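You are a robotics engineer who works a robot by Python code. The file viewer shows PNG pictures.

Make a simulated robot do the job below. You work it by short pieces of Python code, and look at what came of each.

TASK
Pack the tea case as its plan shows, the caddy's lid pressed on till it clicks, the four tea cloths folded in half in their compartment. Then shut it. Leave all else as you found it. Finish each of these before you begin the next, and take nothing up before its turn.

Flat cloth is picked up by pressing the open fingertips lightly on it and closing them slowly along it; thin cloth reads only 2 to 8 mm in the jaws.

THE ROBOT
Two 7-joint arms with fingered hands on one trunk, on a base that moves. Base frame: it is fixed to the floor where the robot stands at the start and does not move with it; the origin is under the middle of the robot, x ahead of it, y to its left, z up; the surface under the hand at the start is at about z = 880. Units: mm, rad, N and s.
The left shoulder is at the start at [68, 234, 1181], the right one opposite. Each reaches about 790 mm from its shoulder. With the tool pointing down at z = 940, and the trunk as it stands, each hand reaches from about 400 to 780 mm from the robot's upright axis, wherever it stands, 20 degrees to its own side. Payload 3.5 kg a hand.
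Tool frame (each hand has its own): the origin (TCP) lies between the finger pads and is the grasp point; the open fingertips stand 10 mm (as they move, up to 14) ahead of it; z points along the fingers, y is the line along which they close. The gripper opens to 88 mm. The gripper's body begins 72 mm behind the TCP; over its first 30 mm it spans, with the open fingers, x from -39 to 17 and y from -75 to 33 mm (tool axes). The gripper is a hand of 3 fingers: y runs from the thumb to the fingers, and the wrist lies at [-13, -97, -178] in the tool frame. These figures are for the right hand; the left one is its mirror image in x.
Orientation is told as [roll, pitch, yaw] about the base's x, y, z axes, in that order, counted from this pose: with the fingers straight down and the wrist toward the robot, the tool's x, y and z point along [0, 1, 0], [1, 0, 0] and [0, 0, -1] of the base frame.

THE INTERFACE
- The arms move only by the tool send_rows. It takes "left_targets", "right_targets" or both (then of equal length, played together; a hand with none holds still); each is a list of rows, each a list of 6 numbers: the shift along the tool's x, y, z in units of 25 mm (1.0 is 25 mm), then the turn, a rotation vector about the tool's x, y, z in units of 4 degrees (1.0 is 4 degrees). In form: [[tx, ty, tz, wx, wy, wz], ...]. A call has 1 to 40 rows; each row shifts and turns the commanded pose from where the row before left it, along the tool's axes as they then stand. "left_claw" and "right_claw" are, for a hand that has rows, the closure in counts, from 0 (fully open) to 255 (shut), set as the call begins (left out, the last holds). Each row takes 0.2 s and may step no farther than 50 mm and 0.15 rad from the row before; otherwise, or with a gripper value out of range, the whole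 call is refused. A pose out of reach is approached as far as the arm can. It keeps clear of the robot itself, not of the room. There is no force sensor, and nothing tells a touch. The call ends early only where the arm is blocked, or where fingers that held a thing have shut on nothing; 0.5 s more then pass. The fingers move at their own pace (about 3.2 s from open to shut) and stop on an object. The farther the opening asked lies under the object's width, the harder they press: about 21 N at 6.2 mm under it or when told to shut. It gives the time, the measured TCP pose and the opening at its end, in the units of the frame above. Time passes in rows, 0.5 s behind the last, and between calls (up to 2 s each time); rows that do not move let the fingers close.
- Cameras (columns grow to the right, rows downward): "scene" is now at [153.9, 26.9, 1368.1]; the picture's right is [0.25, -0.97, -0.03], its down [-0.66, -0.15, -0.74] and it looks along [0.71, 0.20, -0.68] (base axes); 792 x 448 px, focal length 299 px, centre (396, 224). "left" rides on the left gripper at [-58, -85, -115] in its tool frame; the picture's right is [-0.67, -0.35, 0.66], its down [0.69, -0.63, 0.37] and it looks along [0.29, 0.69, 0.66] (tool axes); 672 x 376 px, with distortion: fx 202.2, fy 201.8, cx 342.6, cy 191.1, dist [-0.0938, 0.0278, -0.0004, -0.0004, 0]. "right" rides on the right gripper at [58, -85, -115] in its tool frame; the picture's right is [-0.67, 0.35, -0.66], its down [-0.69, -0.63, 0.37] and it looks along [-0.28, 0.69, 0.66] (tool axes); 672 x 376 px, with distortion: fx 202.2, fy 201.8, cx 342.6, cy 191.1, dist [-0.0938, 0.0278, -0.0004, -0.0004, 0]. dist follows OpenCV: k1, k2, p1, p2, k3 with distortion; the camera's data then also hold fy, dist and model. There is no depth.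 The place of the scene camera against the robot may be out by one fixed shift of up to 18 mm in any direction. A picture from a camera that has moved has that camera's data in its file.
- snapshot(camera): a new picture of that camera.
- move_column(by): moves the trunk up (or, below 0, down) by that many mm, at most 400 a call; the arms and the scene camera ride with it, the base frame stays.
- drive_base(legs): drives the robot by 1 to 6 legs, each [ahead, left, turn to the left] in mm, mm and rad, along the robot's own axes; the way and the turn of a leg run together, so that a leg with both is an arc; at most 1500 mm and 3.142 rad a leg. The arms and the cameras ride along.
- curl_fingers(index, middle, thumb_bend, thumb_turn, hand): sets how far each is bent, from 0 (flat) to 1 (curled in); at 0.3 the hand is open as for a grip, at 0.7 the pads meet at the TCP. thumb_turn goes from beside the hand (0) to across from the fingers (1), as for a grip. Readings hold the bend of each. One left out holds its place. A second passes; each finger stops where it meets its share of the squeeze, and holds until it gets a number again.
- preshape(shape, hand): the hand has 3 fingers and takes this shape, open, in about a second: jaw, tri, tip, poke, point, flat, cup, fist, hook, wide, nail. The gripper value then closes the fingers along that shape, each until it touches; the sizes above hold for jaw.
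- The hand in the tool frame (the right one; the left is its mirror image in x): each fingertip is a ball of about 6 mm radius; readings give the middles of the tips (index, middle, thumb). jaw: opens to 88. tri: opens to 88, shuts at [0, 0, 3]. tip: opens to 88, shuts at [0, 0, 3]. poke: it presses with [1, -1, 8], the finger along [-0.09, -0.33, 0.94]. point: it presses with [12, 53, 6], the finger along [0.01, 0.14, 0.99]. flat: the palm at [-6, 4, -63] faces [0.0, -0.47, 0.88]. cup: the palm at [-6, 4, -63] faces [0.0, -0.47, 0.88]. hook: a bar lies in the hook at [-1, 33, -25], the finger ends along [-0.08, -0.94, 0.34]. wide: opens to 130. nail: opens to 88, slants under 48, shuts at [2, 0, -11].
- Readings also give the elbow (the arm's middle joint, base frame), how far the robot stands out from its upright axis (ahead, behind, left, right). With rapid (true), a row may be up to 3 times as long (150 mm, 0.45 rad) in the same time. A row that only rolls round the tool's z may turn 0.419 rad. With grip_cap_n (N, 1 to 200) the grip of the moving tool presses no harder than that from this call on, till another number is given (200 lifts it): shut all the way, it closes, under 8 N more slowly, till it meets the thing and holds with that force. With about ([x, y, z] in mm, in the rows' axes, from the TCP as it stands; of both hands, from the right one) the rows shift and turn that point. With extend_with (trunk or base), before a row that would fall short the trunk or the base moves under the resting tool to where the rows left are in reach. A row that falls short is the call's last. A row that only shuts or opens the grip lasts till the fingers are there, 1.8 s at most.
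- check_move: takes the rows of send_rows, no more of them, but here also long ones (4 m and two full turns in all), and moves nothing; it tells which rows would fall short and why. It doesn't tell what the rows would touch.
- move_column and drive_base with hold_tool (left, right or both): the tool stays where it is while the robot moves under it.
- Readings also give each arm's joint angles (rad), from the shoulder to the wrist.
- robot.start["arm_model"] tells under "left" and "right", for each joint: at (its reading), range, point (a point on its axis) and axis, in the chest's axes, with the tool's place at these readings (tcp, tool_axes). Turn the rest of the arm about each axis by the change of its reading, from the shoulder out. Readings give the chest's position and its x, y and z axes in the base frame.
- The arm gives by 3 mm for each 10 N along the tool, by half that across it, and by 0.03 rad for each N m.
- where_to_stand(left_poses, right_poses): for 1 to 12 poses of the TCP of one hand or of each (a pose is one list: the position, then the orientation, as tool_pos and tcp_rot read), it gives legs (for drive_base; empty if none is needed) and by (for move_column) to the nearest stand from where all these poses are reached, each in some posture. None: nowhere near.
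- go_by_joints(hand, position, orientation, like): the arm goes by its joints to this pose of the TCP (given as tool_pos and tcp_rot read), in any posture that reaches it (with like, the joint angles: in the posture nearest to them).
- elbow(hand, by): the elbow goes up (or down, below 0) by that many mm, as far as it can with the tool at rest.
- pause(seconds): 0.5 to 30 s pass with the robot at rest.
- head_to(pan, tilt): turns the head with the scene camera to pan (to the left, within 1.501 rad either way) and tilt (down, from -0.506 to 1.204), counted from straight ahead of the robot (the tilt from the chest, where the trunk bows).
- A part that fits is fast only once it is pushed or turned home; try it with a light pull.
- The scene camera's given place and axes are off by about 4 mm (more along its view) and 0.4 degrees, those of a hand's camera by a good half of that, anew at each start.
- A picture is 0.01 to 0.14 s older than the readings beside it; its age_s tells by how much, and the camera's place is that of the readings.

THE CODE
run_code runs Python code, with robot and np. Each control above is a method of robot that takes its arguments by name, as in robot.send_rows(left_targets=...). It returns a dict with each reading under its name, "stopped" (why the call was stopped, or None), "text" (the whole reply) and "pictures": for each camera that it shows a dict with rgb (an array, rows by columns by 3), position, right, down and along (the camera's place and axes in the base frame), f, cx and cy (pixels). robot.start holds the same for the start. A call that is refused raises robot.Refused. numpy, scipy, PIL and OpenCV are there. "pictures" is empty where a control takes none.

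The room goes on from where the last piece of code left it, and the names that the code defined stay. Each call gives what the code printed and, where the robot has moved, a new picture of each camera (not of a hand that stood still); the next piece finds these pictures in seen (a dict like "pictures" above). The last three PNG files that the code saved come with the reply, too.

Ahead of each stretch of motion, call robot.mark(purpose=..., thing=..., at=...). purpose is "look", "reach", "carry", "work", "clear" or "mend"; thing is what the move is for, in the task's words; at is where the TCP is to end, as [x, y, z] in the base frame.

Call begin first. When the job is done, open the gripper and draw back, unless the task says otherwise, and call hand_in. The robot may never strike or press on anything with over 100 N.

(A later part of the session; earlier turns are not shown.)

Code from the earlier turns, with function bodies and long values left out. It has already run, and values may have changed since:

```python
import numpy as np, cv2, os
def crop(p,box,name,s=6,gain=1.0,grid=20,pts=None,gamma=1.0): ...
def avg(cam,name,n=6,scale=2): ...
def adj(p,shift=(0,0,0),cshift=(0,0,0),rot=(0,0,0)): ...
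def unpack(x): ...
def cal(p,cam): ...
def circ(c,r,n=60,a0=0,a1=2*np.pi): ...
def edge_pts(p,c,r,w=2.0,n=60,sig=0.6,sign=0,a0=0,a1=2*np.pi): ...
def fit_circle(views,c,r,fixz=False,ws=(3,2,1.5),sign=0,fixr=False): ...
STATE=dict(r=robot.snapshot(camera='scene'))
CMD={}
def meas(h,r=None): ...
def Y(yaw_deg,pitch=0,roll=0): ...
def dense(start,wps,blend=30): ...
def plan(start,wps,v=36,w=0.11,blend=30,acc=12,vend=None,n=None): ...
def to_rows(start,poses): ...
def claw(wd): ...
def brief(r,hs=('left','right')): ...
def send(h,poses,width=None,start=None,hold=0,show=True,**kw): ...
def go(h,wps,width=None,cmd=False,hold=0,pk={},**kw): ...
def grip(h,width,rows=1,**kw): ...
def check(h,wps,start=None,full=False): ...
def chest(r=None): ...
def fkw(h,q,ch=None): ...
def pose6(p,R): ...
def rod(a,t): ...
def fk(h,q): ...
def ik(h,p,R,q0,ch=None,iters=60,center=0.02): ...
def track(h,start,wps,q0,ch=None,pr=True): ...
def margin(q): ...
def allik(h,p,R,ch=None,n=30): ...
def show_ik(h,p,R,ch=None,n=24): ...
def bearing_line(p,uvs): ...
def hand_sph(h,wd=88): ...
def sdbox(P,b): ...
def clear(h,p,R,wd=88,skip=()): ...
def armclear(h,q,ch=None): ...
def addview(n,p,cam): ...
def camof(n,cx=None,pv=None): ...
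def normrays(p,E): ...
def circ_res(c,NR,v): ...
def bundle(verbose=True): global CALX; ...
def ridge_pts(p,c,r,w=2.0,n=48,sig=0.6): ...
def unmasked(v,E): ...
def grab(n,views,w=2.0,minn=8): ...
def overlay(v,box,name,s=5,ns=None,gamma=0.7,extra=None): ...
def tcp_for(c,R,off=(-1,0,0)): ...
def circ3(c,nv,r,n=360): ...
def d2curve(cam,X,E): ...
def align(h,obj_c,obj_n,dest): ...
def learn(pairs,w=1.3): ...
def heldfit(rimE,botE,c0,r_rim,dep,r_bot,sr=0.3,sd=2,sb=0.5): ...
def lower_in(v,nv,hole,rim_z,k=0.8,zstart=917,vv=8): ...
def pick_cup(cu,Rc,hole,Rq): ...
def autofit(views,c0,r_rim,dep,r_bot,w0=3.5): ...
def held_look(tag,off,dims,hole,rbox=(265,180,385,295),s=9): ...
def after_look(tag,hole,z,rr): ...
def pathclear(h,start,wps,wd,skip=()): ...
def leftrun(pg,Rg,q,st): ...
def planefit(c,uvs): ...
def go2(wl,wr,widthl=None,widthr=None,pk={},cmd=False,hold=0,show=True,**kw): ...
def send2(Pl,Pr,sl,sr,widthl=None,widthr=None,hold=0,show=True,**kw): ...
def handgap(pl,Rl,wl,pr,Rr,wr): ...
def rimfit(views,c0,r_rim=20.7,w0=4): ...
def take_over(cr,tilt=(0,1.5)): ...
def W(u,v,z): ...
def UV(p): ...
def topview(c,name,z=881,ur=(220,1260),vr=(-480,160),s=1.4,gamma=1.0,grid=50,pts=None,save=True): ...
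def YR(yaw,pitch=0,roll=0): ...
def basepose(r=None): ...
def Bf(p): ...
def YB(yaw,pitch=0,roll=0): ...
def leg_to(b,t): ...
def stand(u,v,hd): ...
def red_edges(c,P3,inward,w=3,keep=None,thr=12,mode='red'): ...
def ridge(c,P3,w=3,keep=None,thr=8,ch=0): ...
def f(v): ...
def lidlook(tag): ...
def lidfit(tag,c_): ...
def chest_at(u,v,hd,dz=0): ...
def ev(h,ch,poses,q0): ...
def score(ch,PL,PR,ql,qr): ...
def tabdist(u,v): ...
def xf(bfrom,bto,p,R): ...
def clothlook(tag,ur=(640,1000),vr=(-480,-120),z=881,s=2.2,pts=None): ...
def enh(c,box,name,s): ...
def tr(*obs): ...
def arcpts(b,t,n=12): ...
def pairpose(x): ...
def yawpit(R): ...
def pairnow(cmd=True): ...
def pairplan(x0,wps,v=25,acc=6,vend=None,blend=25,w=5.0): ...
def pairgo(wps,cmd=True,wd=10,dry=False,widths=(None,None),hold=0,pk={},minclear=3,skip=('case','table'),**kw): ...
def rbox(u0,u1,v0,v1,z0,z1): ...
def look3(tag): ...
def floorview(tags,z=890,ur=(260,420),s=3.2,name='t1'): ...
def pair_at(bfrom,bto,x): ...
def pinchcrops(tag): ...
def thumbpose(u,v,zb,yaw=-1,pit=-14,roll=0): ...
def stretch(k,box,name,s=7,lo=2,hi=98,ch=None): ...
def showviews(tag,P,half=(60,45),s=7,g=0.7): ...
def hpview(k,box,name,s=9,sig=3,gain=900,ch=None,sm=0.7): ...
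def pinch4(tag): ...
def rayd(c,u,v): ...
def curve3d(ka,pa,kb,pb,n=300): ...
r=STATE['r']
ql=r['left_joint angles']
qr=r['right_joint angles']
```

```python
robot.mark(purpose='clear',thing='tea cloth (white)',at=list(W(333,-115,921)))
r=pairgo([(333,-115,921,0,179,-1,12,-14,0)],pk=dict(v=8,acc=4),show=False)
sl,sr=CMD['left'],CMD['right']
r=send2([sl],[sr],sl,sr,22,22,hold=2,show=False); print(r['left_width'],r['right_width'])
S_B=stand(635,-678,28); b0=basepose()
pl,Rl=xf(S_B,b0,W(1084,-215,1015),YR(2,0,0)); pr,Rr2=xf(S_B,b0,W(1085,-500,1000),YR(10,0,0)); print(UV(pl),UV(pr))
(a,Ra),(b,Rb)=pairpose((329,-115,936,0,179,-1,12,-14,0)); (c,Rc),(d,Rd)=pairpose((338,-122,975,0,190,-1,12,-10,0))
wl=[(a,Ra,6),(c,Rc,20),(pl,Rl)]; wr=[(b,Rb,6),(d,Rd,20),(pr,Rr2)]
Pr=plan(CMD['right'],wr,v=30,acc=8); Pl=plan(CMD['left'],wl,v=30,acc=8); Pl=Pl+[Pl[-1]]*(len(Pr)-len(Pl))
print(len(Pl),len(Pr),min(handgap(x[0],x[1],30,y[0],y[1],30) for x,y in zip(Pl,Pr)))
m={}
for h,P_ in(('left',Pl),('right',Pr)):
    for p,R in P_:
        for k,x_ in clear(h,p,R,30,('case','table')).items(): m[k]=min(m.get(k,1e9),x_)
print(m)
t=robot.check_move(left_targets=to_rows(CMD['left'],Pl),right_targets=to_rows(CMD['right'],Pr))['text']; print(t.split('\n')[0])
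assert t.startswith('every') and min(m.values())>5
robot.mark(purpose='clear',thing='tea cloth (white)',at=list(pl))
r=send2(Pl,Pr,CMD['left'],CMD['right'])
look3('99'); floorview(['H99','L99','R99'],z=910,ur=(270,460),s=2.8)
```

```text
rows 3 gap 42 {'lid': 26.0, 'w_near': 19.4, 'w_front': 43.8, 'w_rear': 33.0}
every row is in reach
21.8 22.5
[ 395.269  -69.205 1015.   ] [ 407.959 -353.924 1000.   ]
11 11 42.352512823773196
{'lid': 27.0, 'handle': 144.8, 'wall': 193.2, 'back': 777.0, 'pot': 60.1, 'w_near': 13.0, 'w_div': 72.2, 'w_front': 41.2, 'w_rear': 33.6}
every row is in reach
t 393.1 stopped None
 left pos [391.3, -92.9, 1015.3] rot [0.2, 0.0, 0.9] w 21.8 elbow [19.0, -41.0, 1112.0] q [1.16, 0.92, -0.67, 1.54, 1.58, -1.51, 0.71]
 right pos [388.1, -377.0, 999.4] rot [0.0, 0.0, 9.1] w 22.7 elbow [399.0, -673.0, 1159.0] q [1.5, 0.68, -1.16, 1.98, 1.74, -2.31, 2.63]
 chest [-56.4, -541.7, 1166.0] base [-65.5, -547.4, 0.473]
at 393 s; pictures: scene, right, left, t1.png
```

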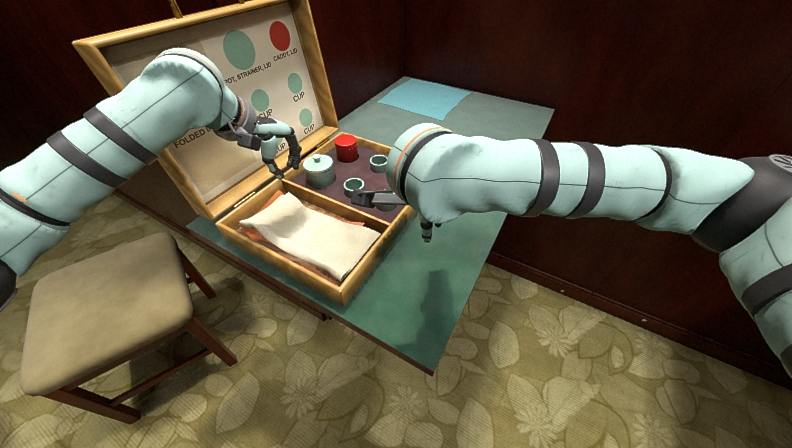

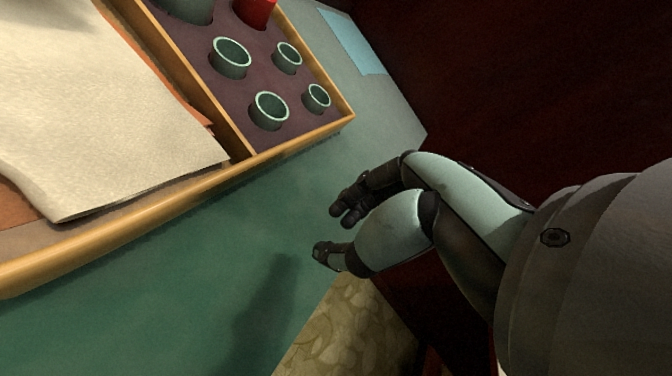

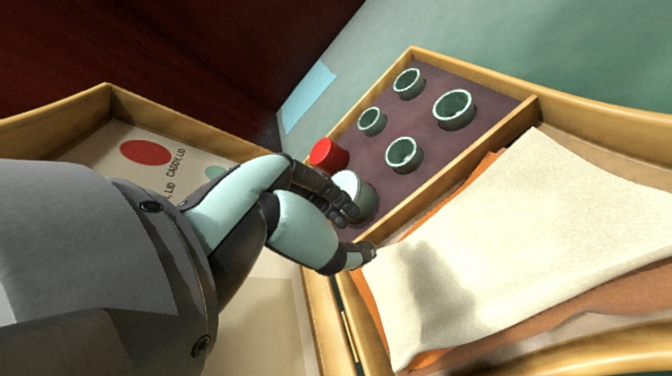

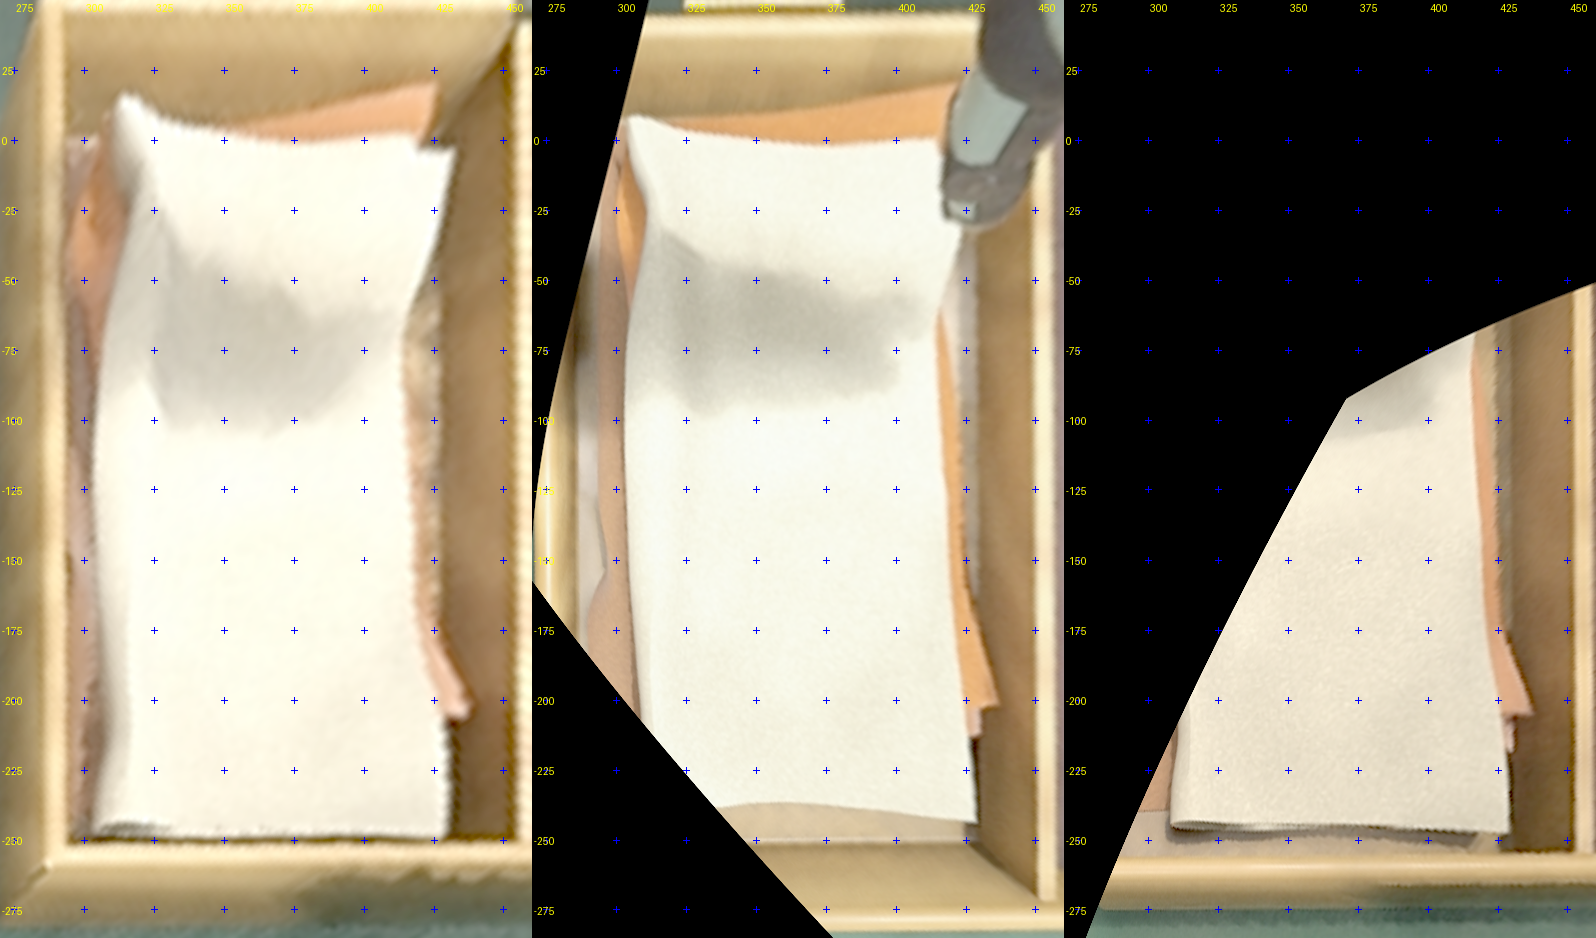

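```python
b0=basepose(); M1=stand(205,-688,29)
legs=[leg_to(b0,M1),leg_to(M1,S_B)]; print(legs)
for a,b in ((b0,M1),(M1,S_B)): print(min(tabdist(*UV(np.r_[q[:2],0])[:2]) for q in arcpts(a,b,30)))
mm={}
for a,b in ((b0,M1),(M1,S_B)):
    for q in arcpts(a,b,15):
        for h in('left','right'):
            p,R=xf(b0,q,*meas(h))
            for k,x_ in clear(h,p,R,25,('table',)).items(): mm[k]=min(mm.get(k,1e9),x_)
print(mm); assert min(mm.values())>20
robot.mark(purpose='reach',thing='tea cloth (blue)',at=list(W(1084,-215,1015)))
r=robot.drive_base(legs=legs); STATE['r']=r; print(r['text'].split('\n')[0]); brief(r)
CMD['left']=meas('left'); CMD['right']=meas('right'); print(UV(CMD['left'][0]),UV(CMD['right'][0]),UV(np.array(r['right_elbow'])))
clothlook('100',ur=(920,1240),vr=(-200,140),s=1.8)
```

```text
[[139.76396922659208, -238.2079298883666, -0.023577717611460103], [382.66780299869635, -196.3925884673363, -0.01745329251994332]]
240.14747718537868
234.9999999999999
{'lid': 82.8, 'handle': 145.6, 'case': 76.7, 'wall': 194.3, 'back': 100.5, 'pot': 37.5, 'w_near': 119.4, 'w_div': 81.0, 'w_front': 85.4, 'w_rear': 111.5}
t: 397.7
t 397.7 stopped None
 left pos [1071.5, -278.9, 1014.7] rot [0.1, 0.1, -1.3] w 21.8 elbow [701.0, -213.0, 1112.0] q [1.16, 0.92, -0.67, 1.54, 1.58, -1.51, 0.71]
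 right pos [1057.5, -562.4, 998.8] rot [0.0, 0.1, 7.0] w 22.7 elbow [1056.0, -859.0, 1159.0] q [1.5, 0.68, -1.16, 1.98, 1.74, -2.31, 2.63]
 chest [607.0, -710.2, 1166.0] base [596.3, -714.8, 0.428]
[1085.588 -217.705 1014.7  ] [1087.683 -501.543  998.8  ] [1103.001 -797.751 1159.   ]
at 398 s; pictures: scene, right, left, t1.png
```

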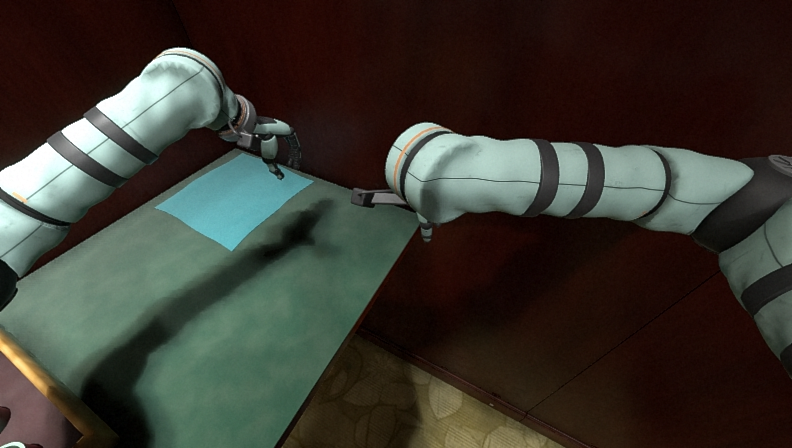

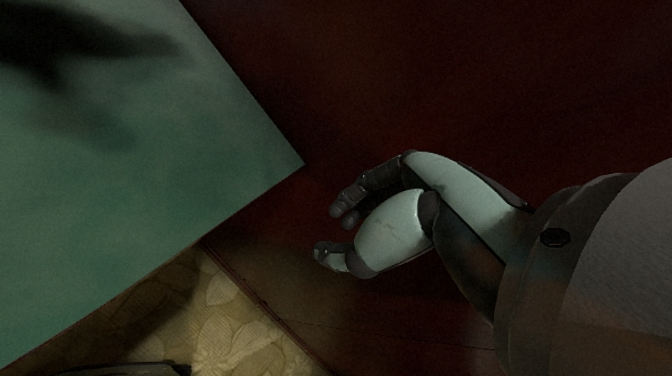

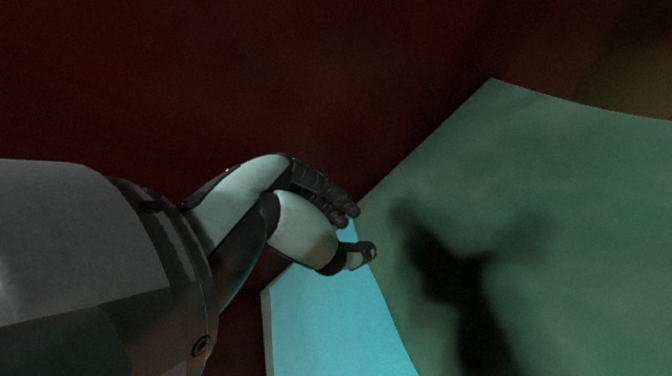

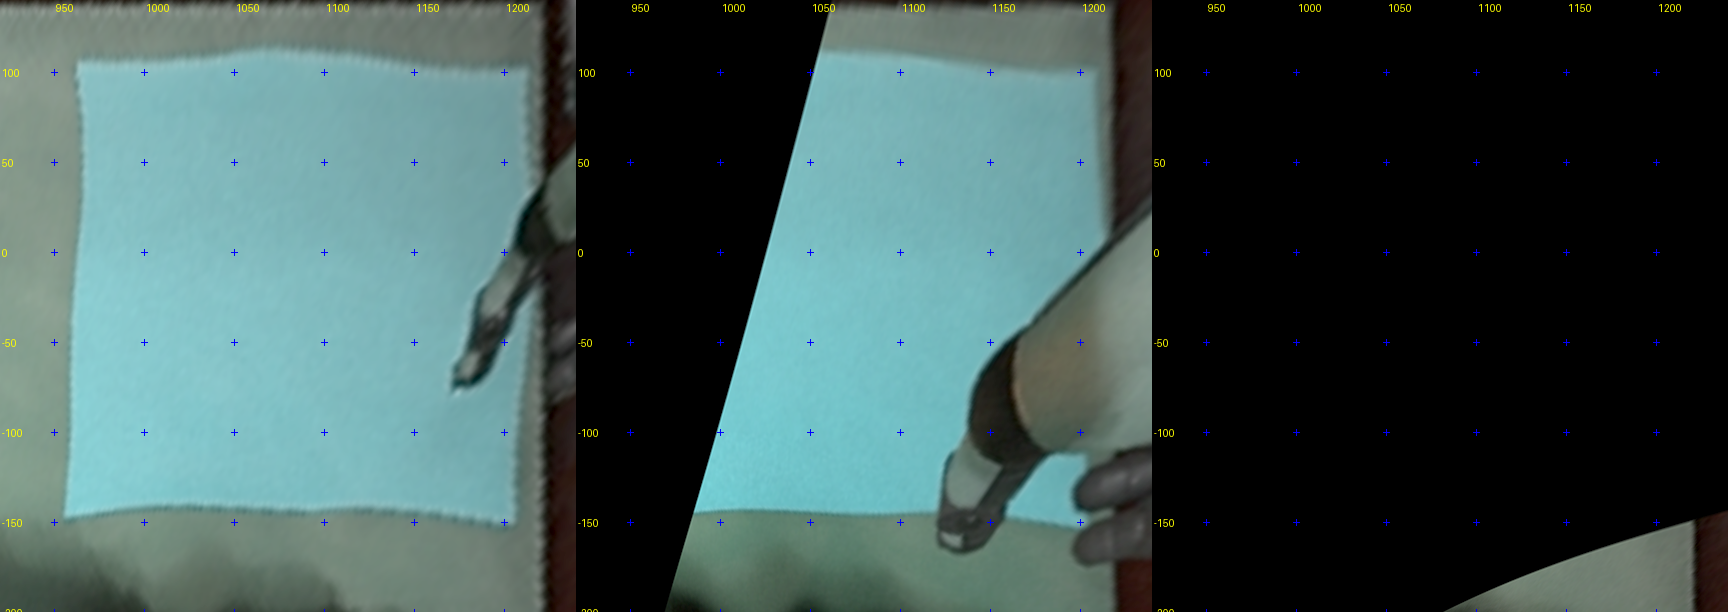

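```python
Rd=YR(0,-0.8,0)
check('left',[(W(1083,-122,925),Rd),(W(1083,-122,888.3),Rd),(W(1076,-357,888.3),Rd)],CMD['left'])
robot.mark(purpose='reach',thing='tea cloth (blue)',at=list(W(1083,-122,889)))
r=go('left',[(W(1083,-122,925),Rd,20),(W(1083,-122,888.3),Rd)],cmd=True,width=70,pk=dict(v=24,acc=8,vend=2.5))
print((UV(meas('left')[0])-UV(CMD['left'][0])).round(1),r['left_fingertips'],r['left_width'])
```

```text
every row is in reach
left fingertips at the last pose, as now bent (base frame): [[1070.0, -423.0, 885.0], [1071.0, -409.0, 886.0], [1035.0, -416.0, 886.0]]
t 400.5 stopped None
 left pos [1073.4, -182.9, 889.9] rot [0.0, -1.0, -3.1] w 69.4 elbow [690.0, -226.0, 1057.0] q [0.98, 0.82, -0.59, 1.14, 1.52, -1.18, 0.12]
 chest [605.6, -710.1, 1166.1] base [596.1, -714.8, 0.428]
[-1.   0.2  1.6] [[-4.1, 41.5, 3.0], [9.2, 41.3, 2.8], [-0.2, -42.5, 1.6]] 69.4
at 401 s; pictures: scene, left
```

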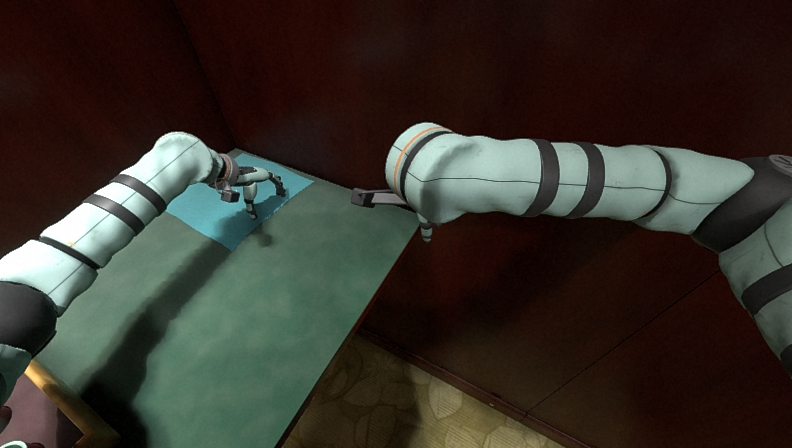

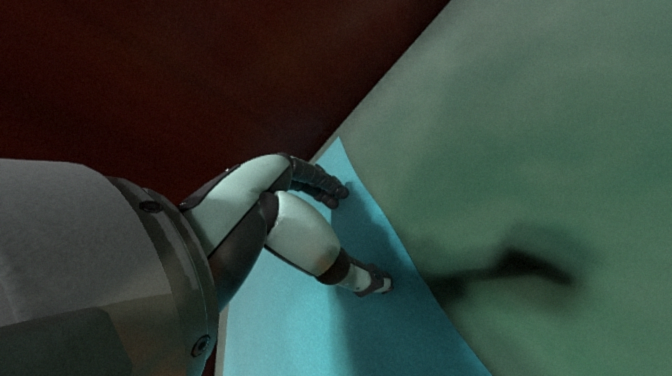

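```python
robot.mark(purpose='carry',thing='tea cloth (blue): slide it within reach',at=list(W(1077,-357,888)))
r=go('left',[(W(1082.5,-135,887.7),Rd,3),(W(1077,-357,887.7),Rd)],cmd=True,pk=dict(v=18,acc=4))
print((UV(meas('left')[0])-UV(CMD['left'][0])).round(1),r['left_fingertips'],r['left_width'])
clothlook('101',ur=(920,1240),vr=(-430,-90),s=1.8)
```

```text
t 404.2 stopped None
 left pos [1054.1, -416.4, 889.6] rot [0.2, -0.8, -3.2] w 61.9 elbow [708.0, -259.0, 1019.0] q [0.94, 0.66, -0.79, 1.77, 1.13, -1.46, 1.0]
 chest [605.2, -710.5, 1166.1] base [596.1, -714.8, 0.428]
[-1.   1.   1.9] [[-4.8, 35.0, 3.4], [9.1, 36.4, 3.1], [4.2, -38.3, 2.1]] 61.9
at 404 s; pictures: scene, left, t1.png
```

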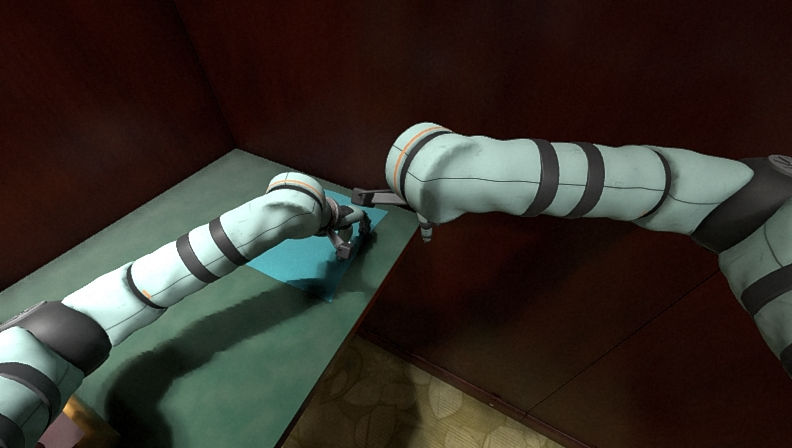

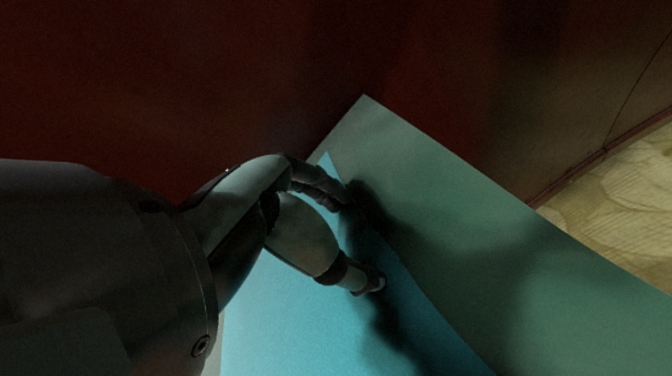

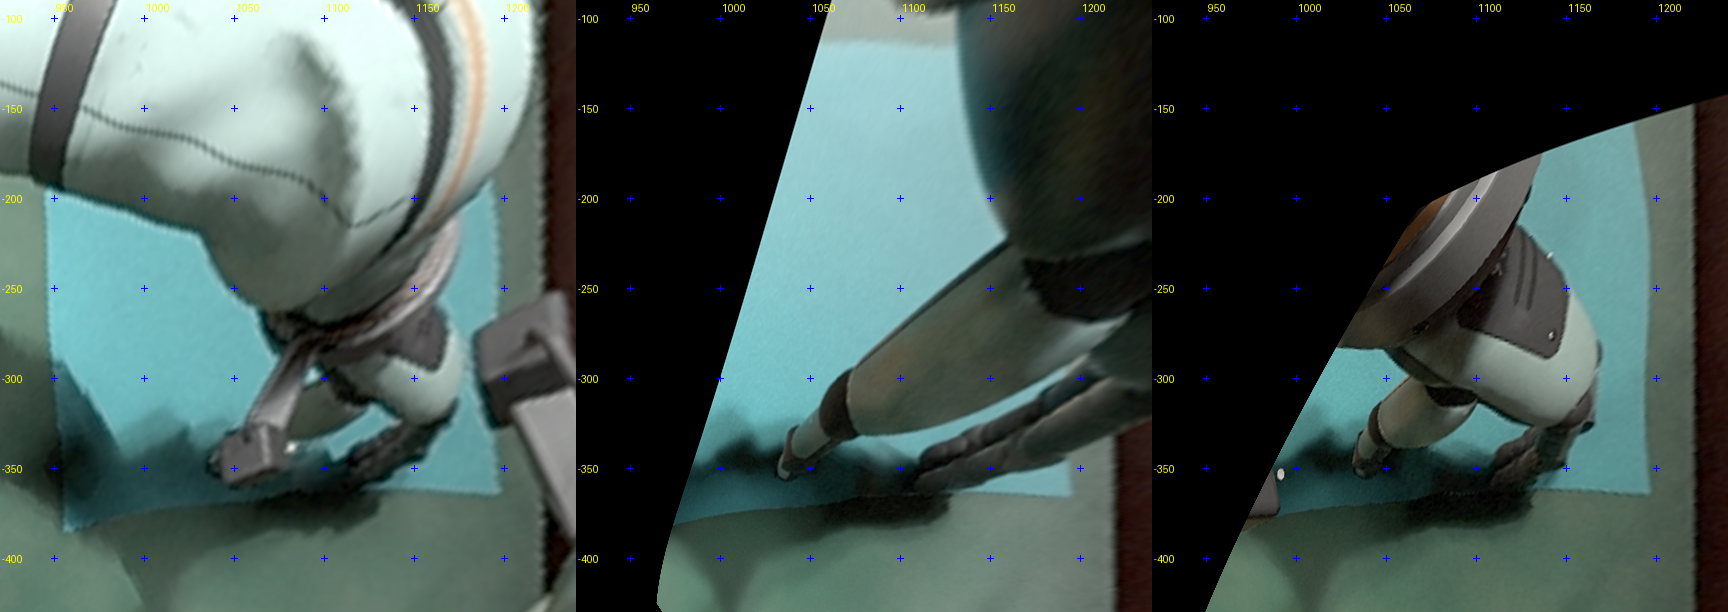

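```python
xB=np.array([1074,-243,975,3,180,-5,6,0,0.])
(pl,Rl),(pr,Rr2)=pairpose(xB)
xb=xB.copy(); xb[2]=889; (pl2,_),(pr2,_)=pairpose(xb)
print(robot.check_move(left_targets=to_rows(CMD['left'],[(pl,Rl),(pl2,Rl)]),right_targets=to_rows(CMD['right'],[(pr,Rr2),(pr2,Rr2)]))['text'])
wl=[(W(1077,-355,915),Rd,10),(W(1074,-280,965),Rl,30),(pl,Rl)]
Pl=plan(CMD['left'],wl,v=36,acc=10); n=len(Pl); Pr=[CMD['right']]*2+plan(CMD['right'],[(pr,Rr2)],n=n-2)
g=min(handgap(x[0],x[1],65,y[0],y[1],50) for x,y in zip(Pl,Pr)); print(n,g)
t=robot.check_move(left_targets=to_rows(CMD['left'],Pl),right_targets=to_rows(CMD['right'],Pr))['text']; print(t.split('\n')[0])
```

```text
every row is in reach
left fingertips at the last pose, as now bent (base frame): [[1093.0, -221.0, 887.0], [1095.0, -207.0, 887.0], [1020.0, -205.0, 888.0]]
right fingertips at the last pose, as now bent (base frame): [[1074.0, -387.0, 887.0], [1076.0, -401.0, 887.0], [1040.0, -396.0, 888.0]]
10 33.411194552781325
every row is in reach
at 404 s; pictures: scene
```

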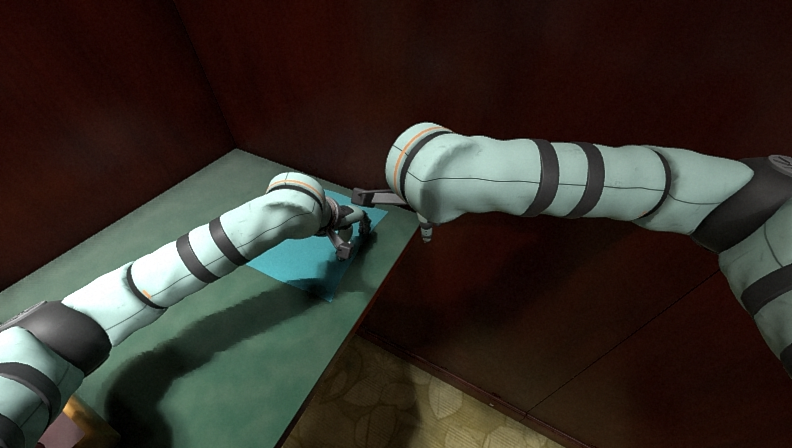

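```python
robot.mark(purpose='reach',thing='tea cloth (blue)',at=list(W(1074,-243,889)))
r=send2(Pl,Pr,CMD['left'],CMD['right'],None,50)
for h in('left','right'): print(h,(UV(meas(h)[0])-UV(CMD[h][0])).round(1))
clothlook('102',ur=(920,1240),vr=(-410,-80),s=1.8)
```

```text
t 407.2 stopped None
 left pos [1058.1, -212.8, 975.2] rot [0.0, -0.2, -5.2] w 70.7 elbow [680.0, -210.0, 1088.0] q [1.04, 0.92, -0.56, 1.38, 1.62, -1.42, 0.36]
 right pos [1057.8, -393.4, 975.4] rot [0.0, -0.1, 5.8] w 49.1 elbow [985.0, -705.0, 1140.0] q [1.6, 0.12, -1.15, 1.17, 1.43, -2.07, 2.3]
 chest [605.4, -709.1, 1166.1] base [596.1, -714.8, 0.428]
left [-0.8  0.7  0.2]
right [-0.3  0.1  0.4]
at 407 s; pictures: scene, right, left, t1.png
```

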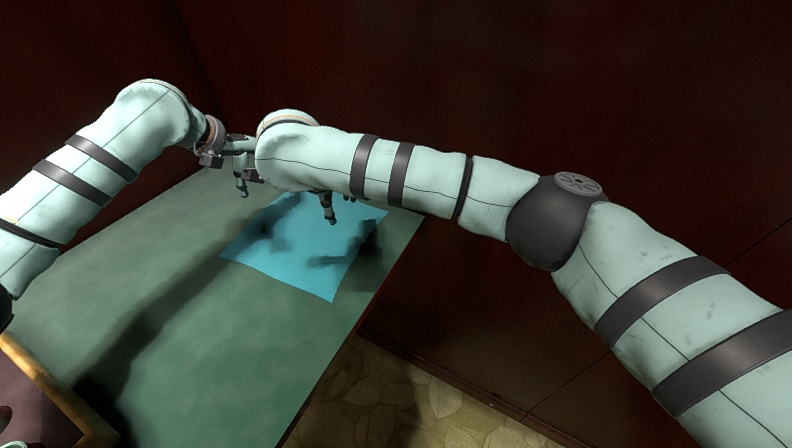

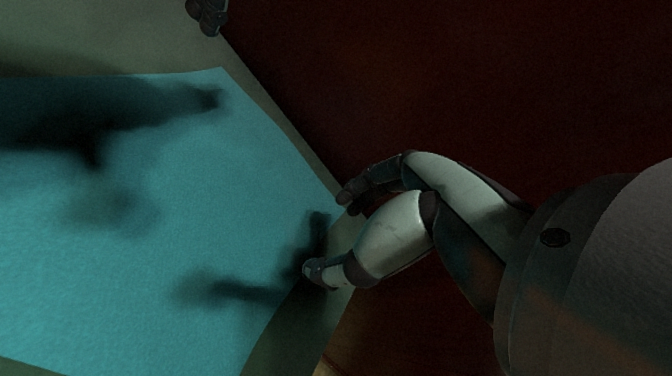

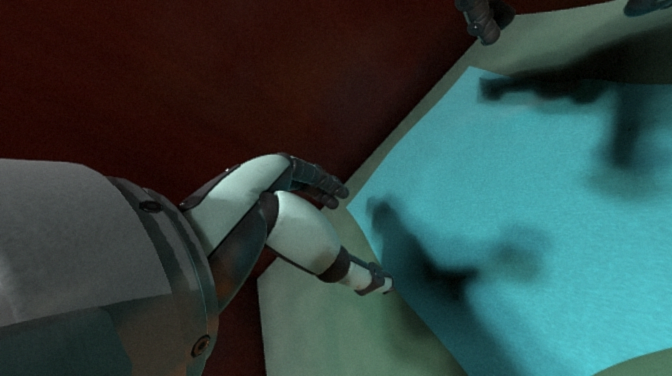

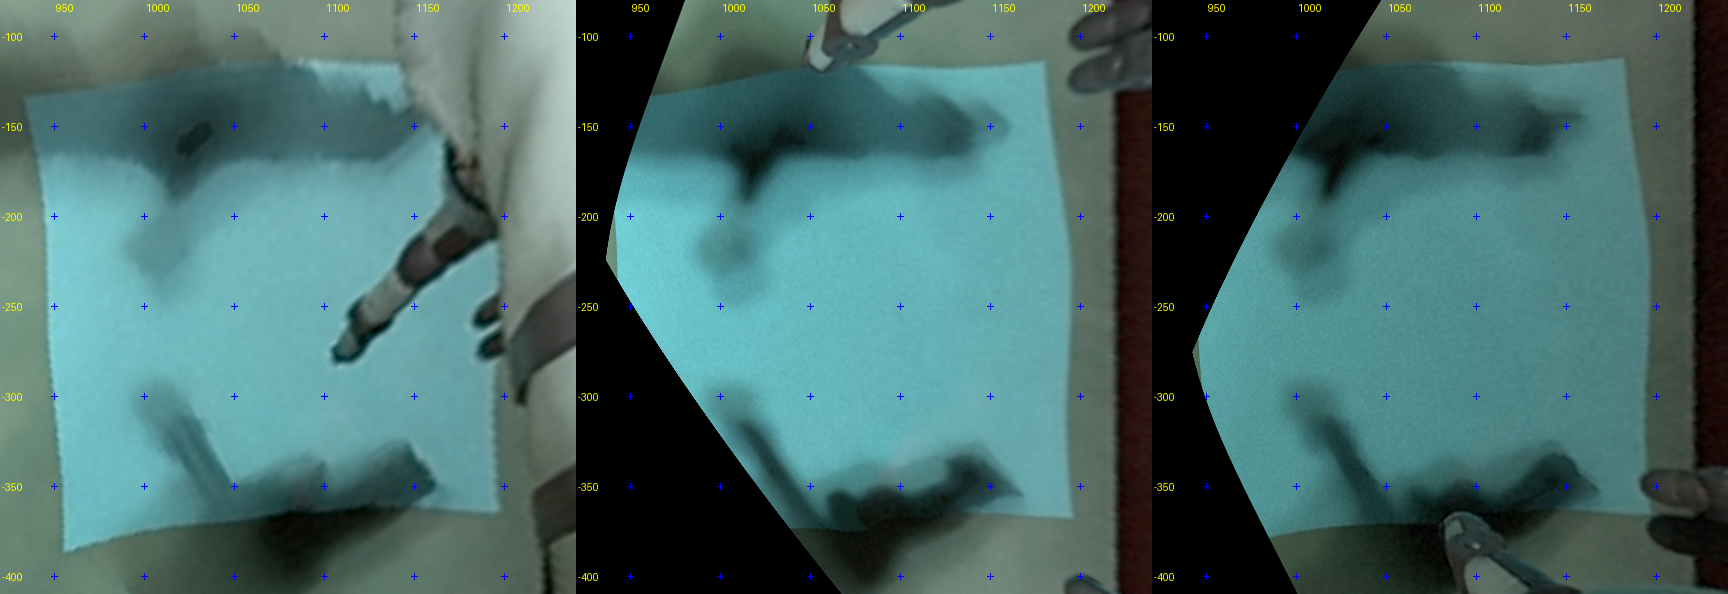

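```python
crop(camof('H99'),(225,180,395,300),'H',s=7,gamma=1.2,grid=10)
crop(camof('L99'),(340,110,672,376),'L',s=4,gamma=1.4,grid=20)
crop(camof('R99'),(0,0,300,260),'R',s=4,gamma=0.9,grid=20)
```

```text
at 407 s; pictures: H.png, L.png, R.png
```

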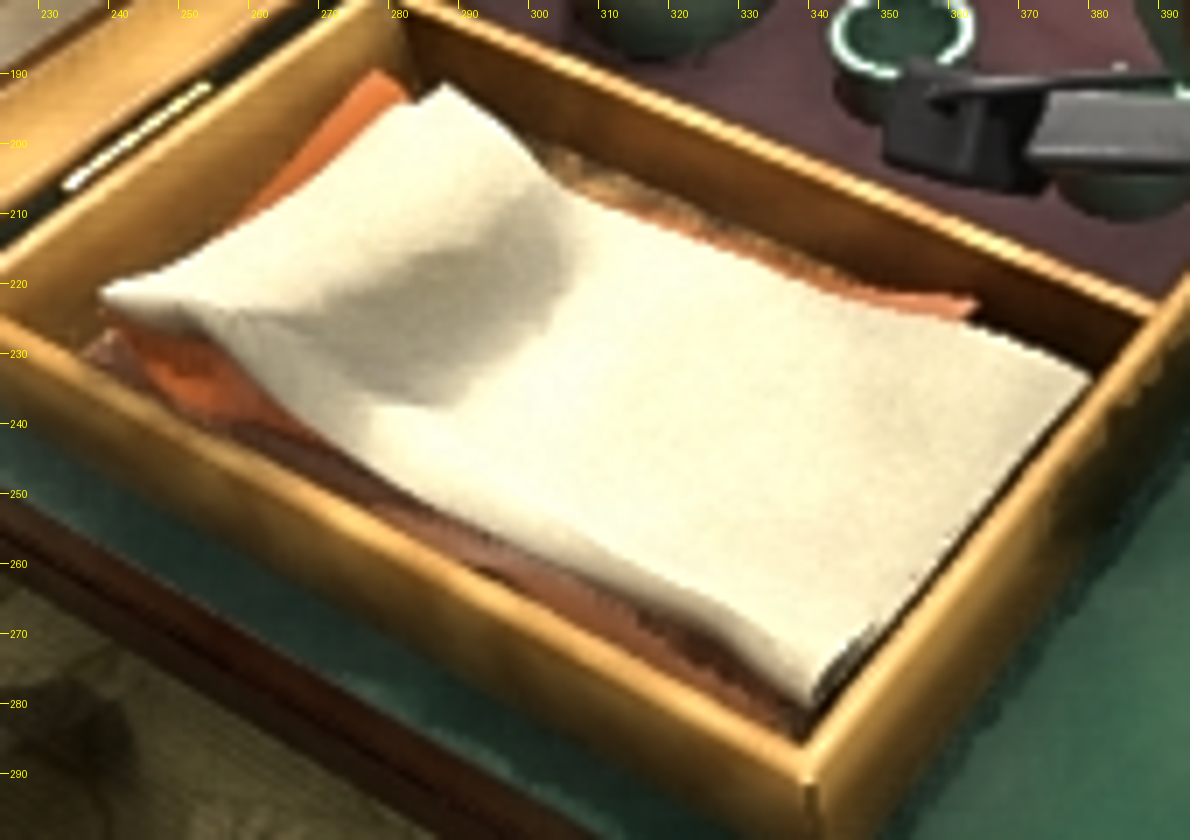

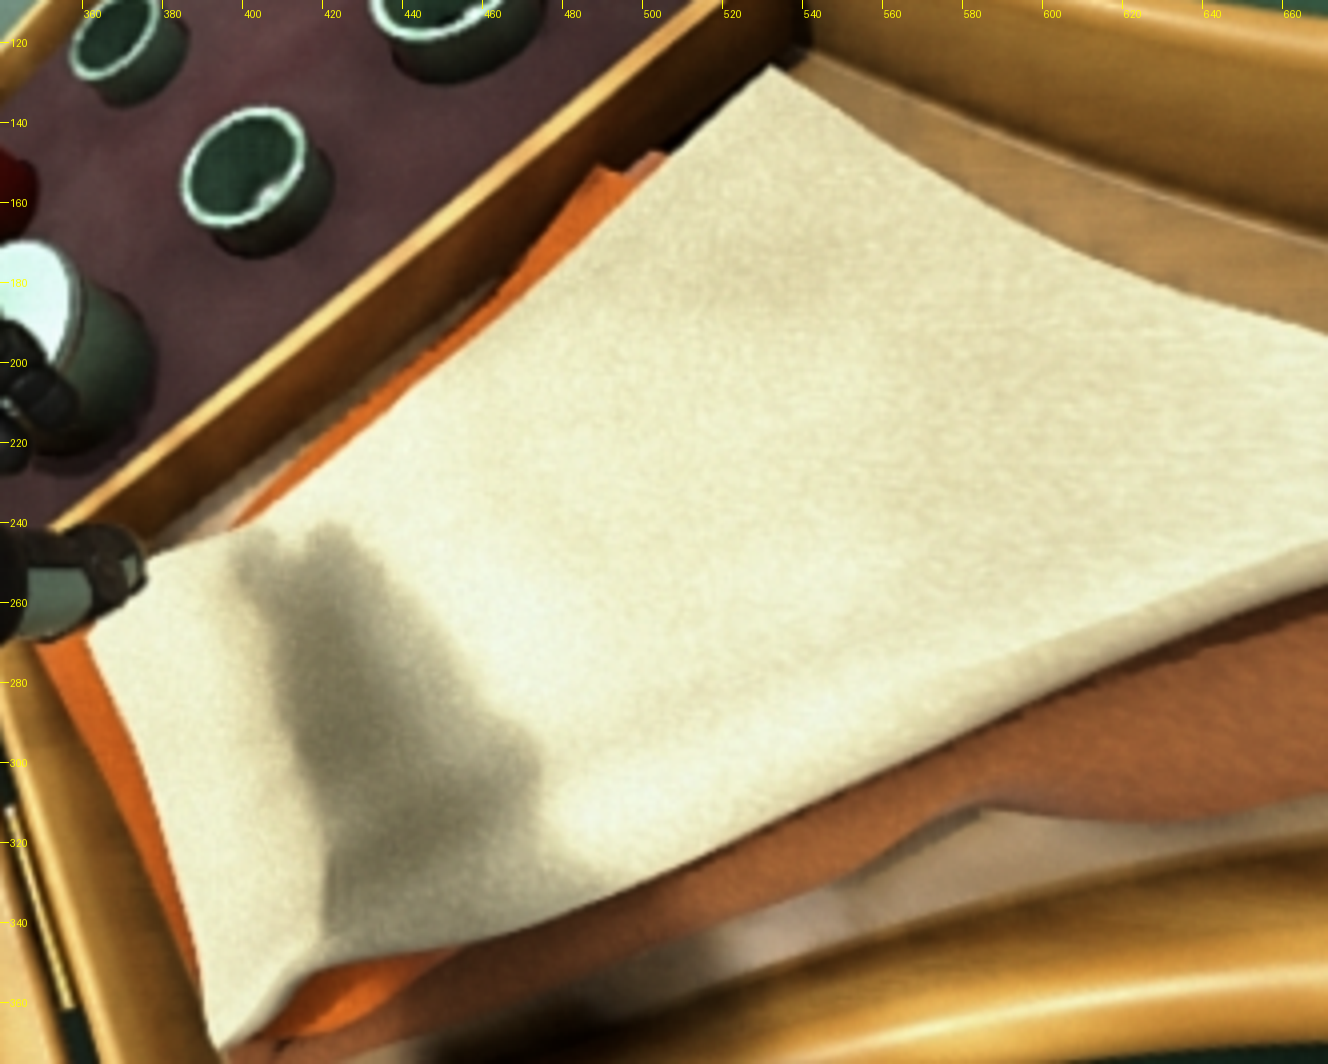

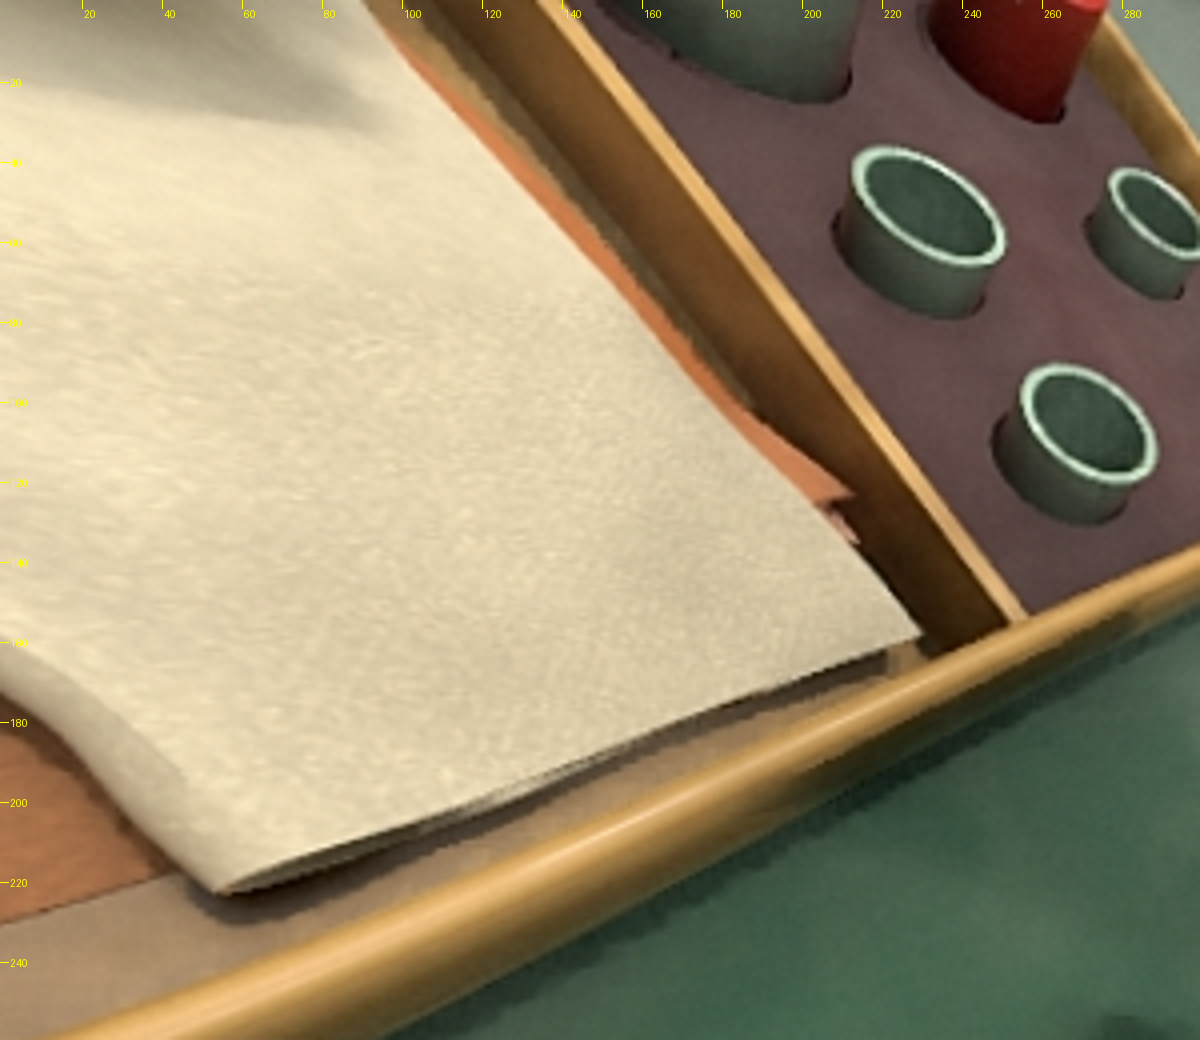

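```python
print('fold left',tr(('H99',239,221),('L99',394,371)),'pinch left',tr(('H99',254,223),('L99',420,345)))
print('fold right',tr(('H99',340,279),('R99',54,222)),'corner right',tr(('H99',380,233.5),('R99',230,158),('L99',532,126)))
print('top left corner',tr(('H99',281,194),('L99',361,268)))
```

```text
fold left (array([305.7,  -3.5, 927.1]), [0.1, 0.1]) pinch left (array([314.5, -40. , 932.7]), [1.6, 1.6])
fold right (array([ 308. , -241.9,  905.2]), [0.1, 0.1]) corner right (array([ 431. , -245.5,  905.3]), [0.2, 0.1, 0.3])
top left corner (array([411.2,  -5.3, 917.8]), [0.3, 0.3])
at 407 s; pictures: none, as the robot has not moved
```

```python
xB=np.array([1075,-242,888.9,5.7,181,-4,5,-0.5,-0.6])
a=xB.copy(); a[2]=915
robot.mark(purpose='reach',thing='tea cloth (blue)',at=list(W(1075,-242,889)))
r=pairgo([tuple(a)+(8,),tuple(xB)],wd=50,widths=(50,50),pk=dict(v=20,acc=8,vend=2.5),grip_cap_n=12)
for h in('left','right'): print(h,(UV(meas(h)[0])-UV(CMD[h][0])).round(1),r[h+'_fingertips'],r[h+'_width'],np.round(yawpit(meas(h)[1]),1))
```

```text
rows 10 gap 31 {}
every row is in reach
t 409.5 stopped None
 left pos [1054.2, -212.1, 889.9] rot [-0.2, -0.5, -1.5] w 49.6 elbow [668.0, -221.0, 1046.0] q [0.9, 0.85, -0.58, 1.35, 1.43, -1.23, 0.32]
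 right pos [1063.3, -393.2, 890.9] rot [-0.1, -0.5, 7.2] w 49.3 elbow [974.0, -706.0, 1097.0] q [1.47, 0.07, -1.24, 1.07, 1.21, -1.84, 2.19]
 chest [604.8, -709.7, 1166.2] base [596.1, -714.8, 0.428]
left [-1.5 -0.   1.3] [[-5.4, 31.1, 3.1], [8.0, 31.5, 2.8], [0.1, -30.9, 2.5]] 49.6 [ 1.8 -0.5]
right [-0.1 -0.2  1.7] [[5.1, 31.8, 3.2], [-9.5, 30.8, 3.1], [-0.8, -32.4, 1.4]] 49.3 [10.5 -0.5]
at 410 s; pictures: scene, right, left
```

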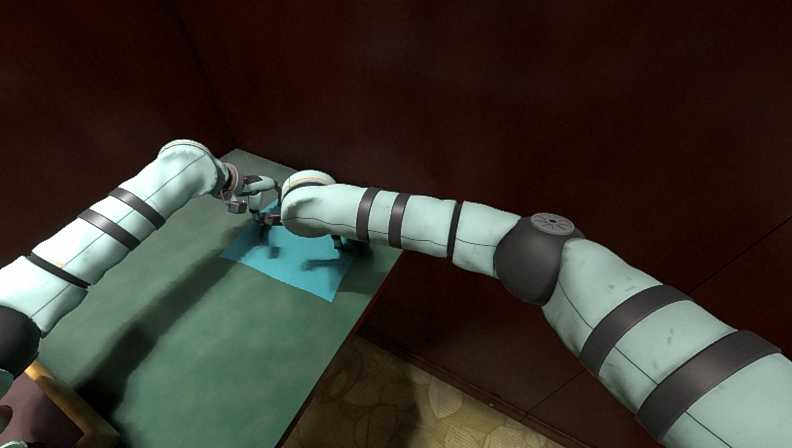

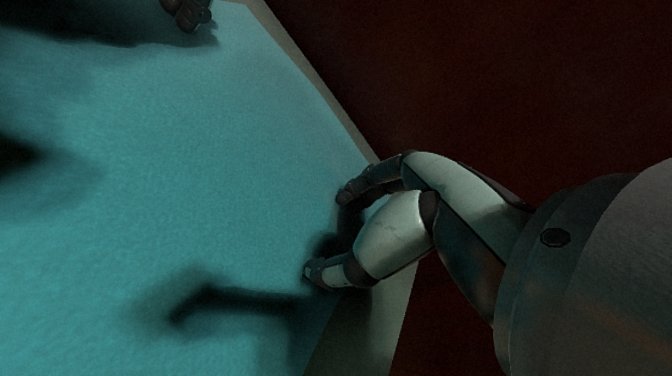

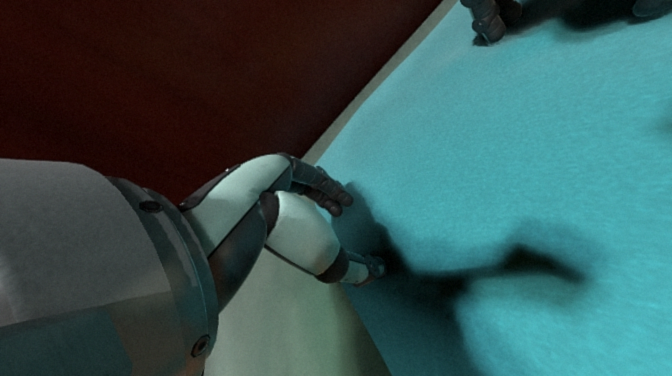

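```python
robot.mark(purpose='work',thing='tea cloth (blue): pinch the centre line',at=list(W(1075,-242,889)))
sl,sr=CMD['left'],CMD['right']
r=send2([(sl[0]+[0,0,-0.5],sl[1])],[sr],sl,sr,16,16,hold=6,grip_cap_n=12,show=False)
for h in('left','right'): print(h,(UV(meas(h)[0])-UV(CMD[h][0])).round(1),r[h+'_fingertips'],r[h+'_width'])
clothlook('103',ur=(920,1240),vr=(-410,-80),s=1.8); pinch4('103')
```

```text
left [-0.9  0.2  1.4] [[-5.1, 6.3, 3.0], [8.9, 8.0, 2.6], [0.1, -9.7, 2.0]] 8.4
right [-0.2  0.1  1.7] [[4.2, 8.4, 3.6], [-9.3, 10.7, 3.4], [-0.4, -10.8, 2.5]] 9.2
at 412 s; pictures: scene, right, left, t1.png, t.png
```

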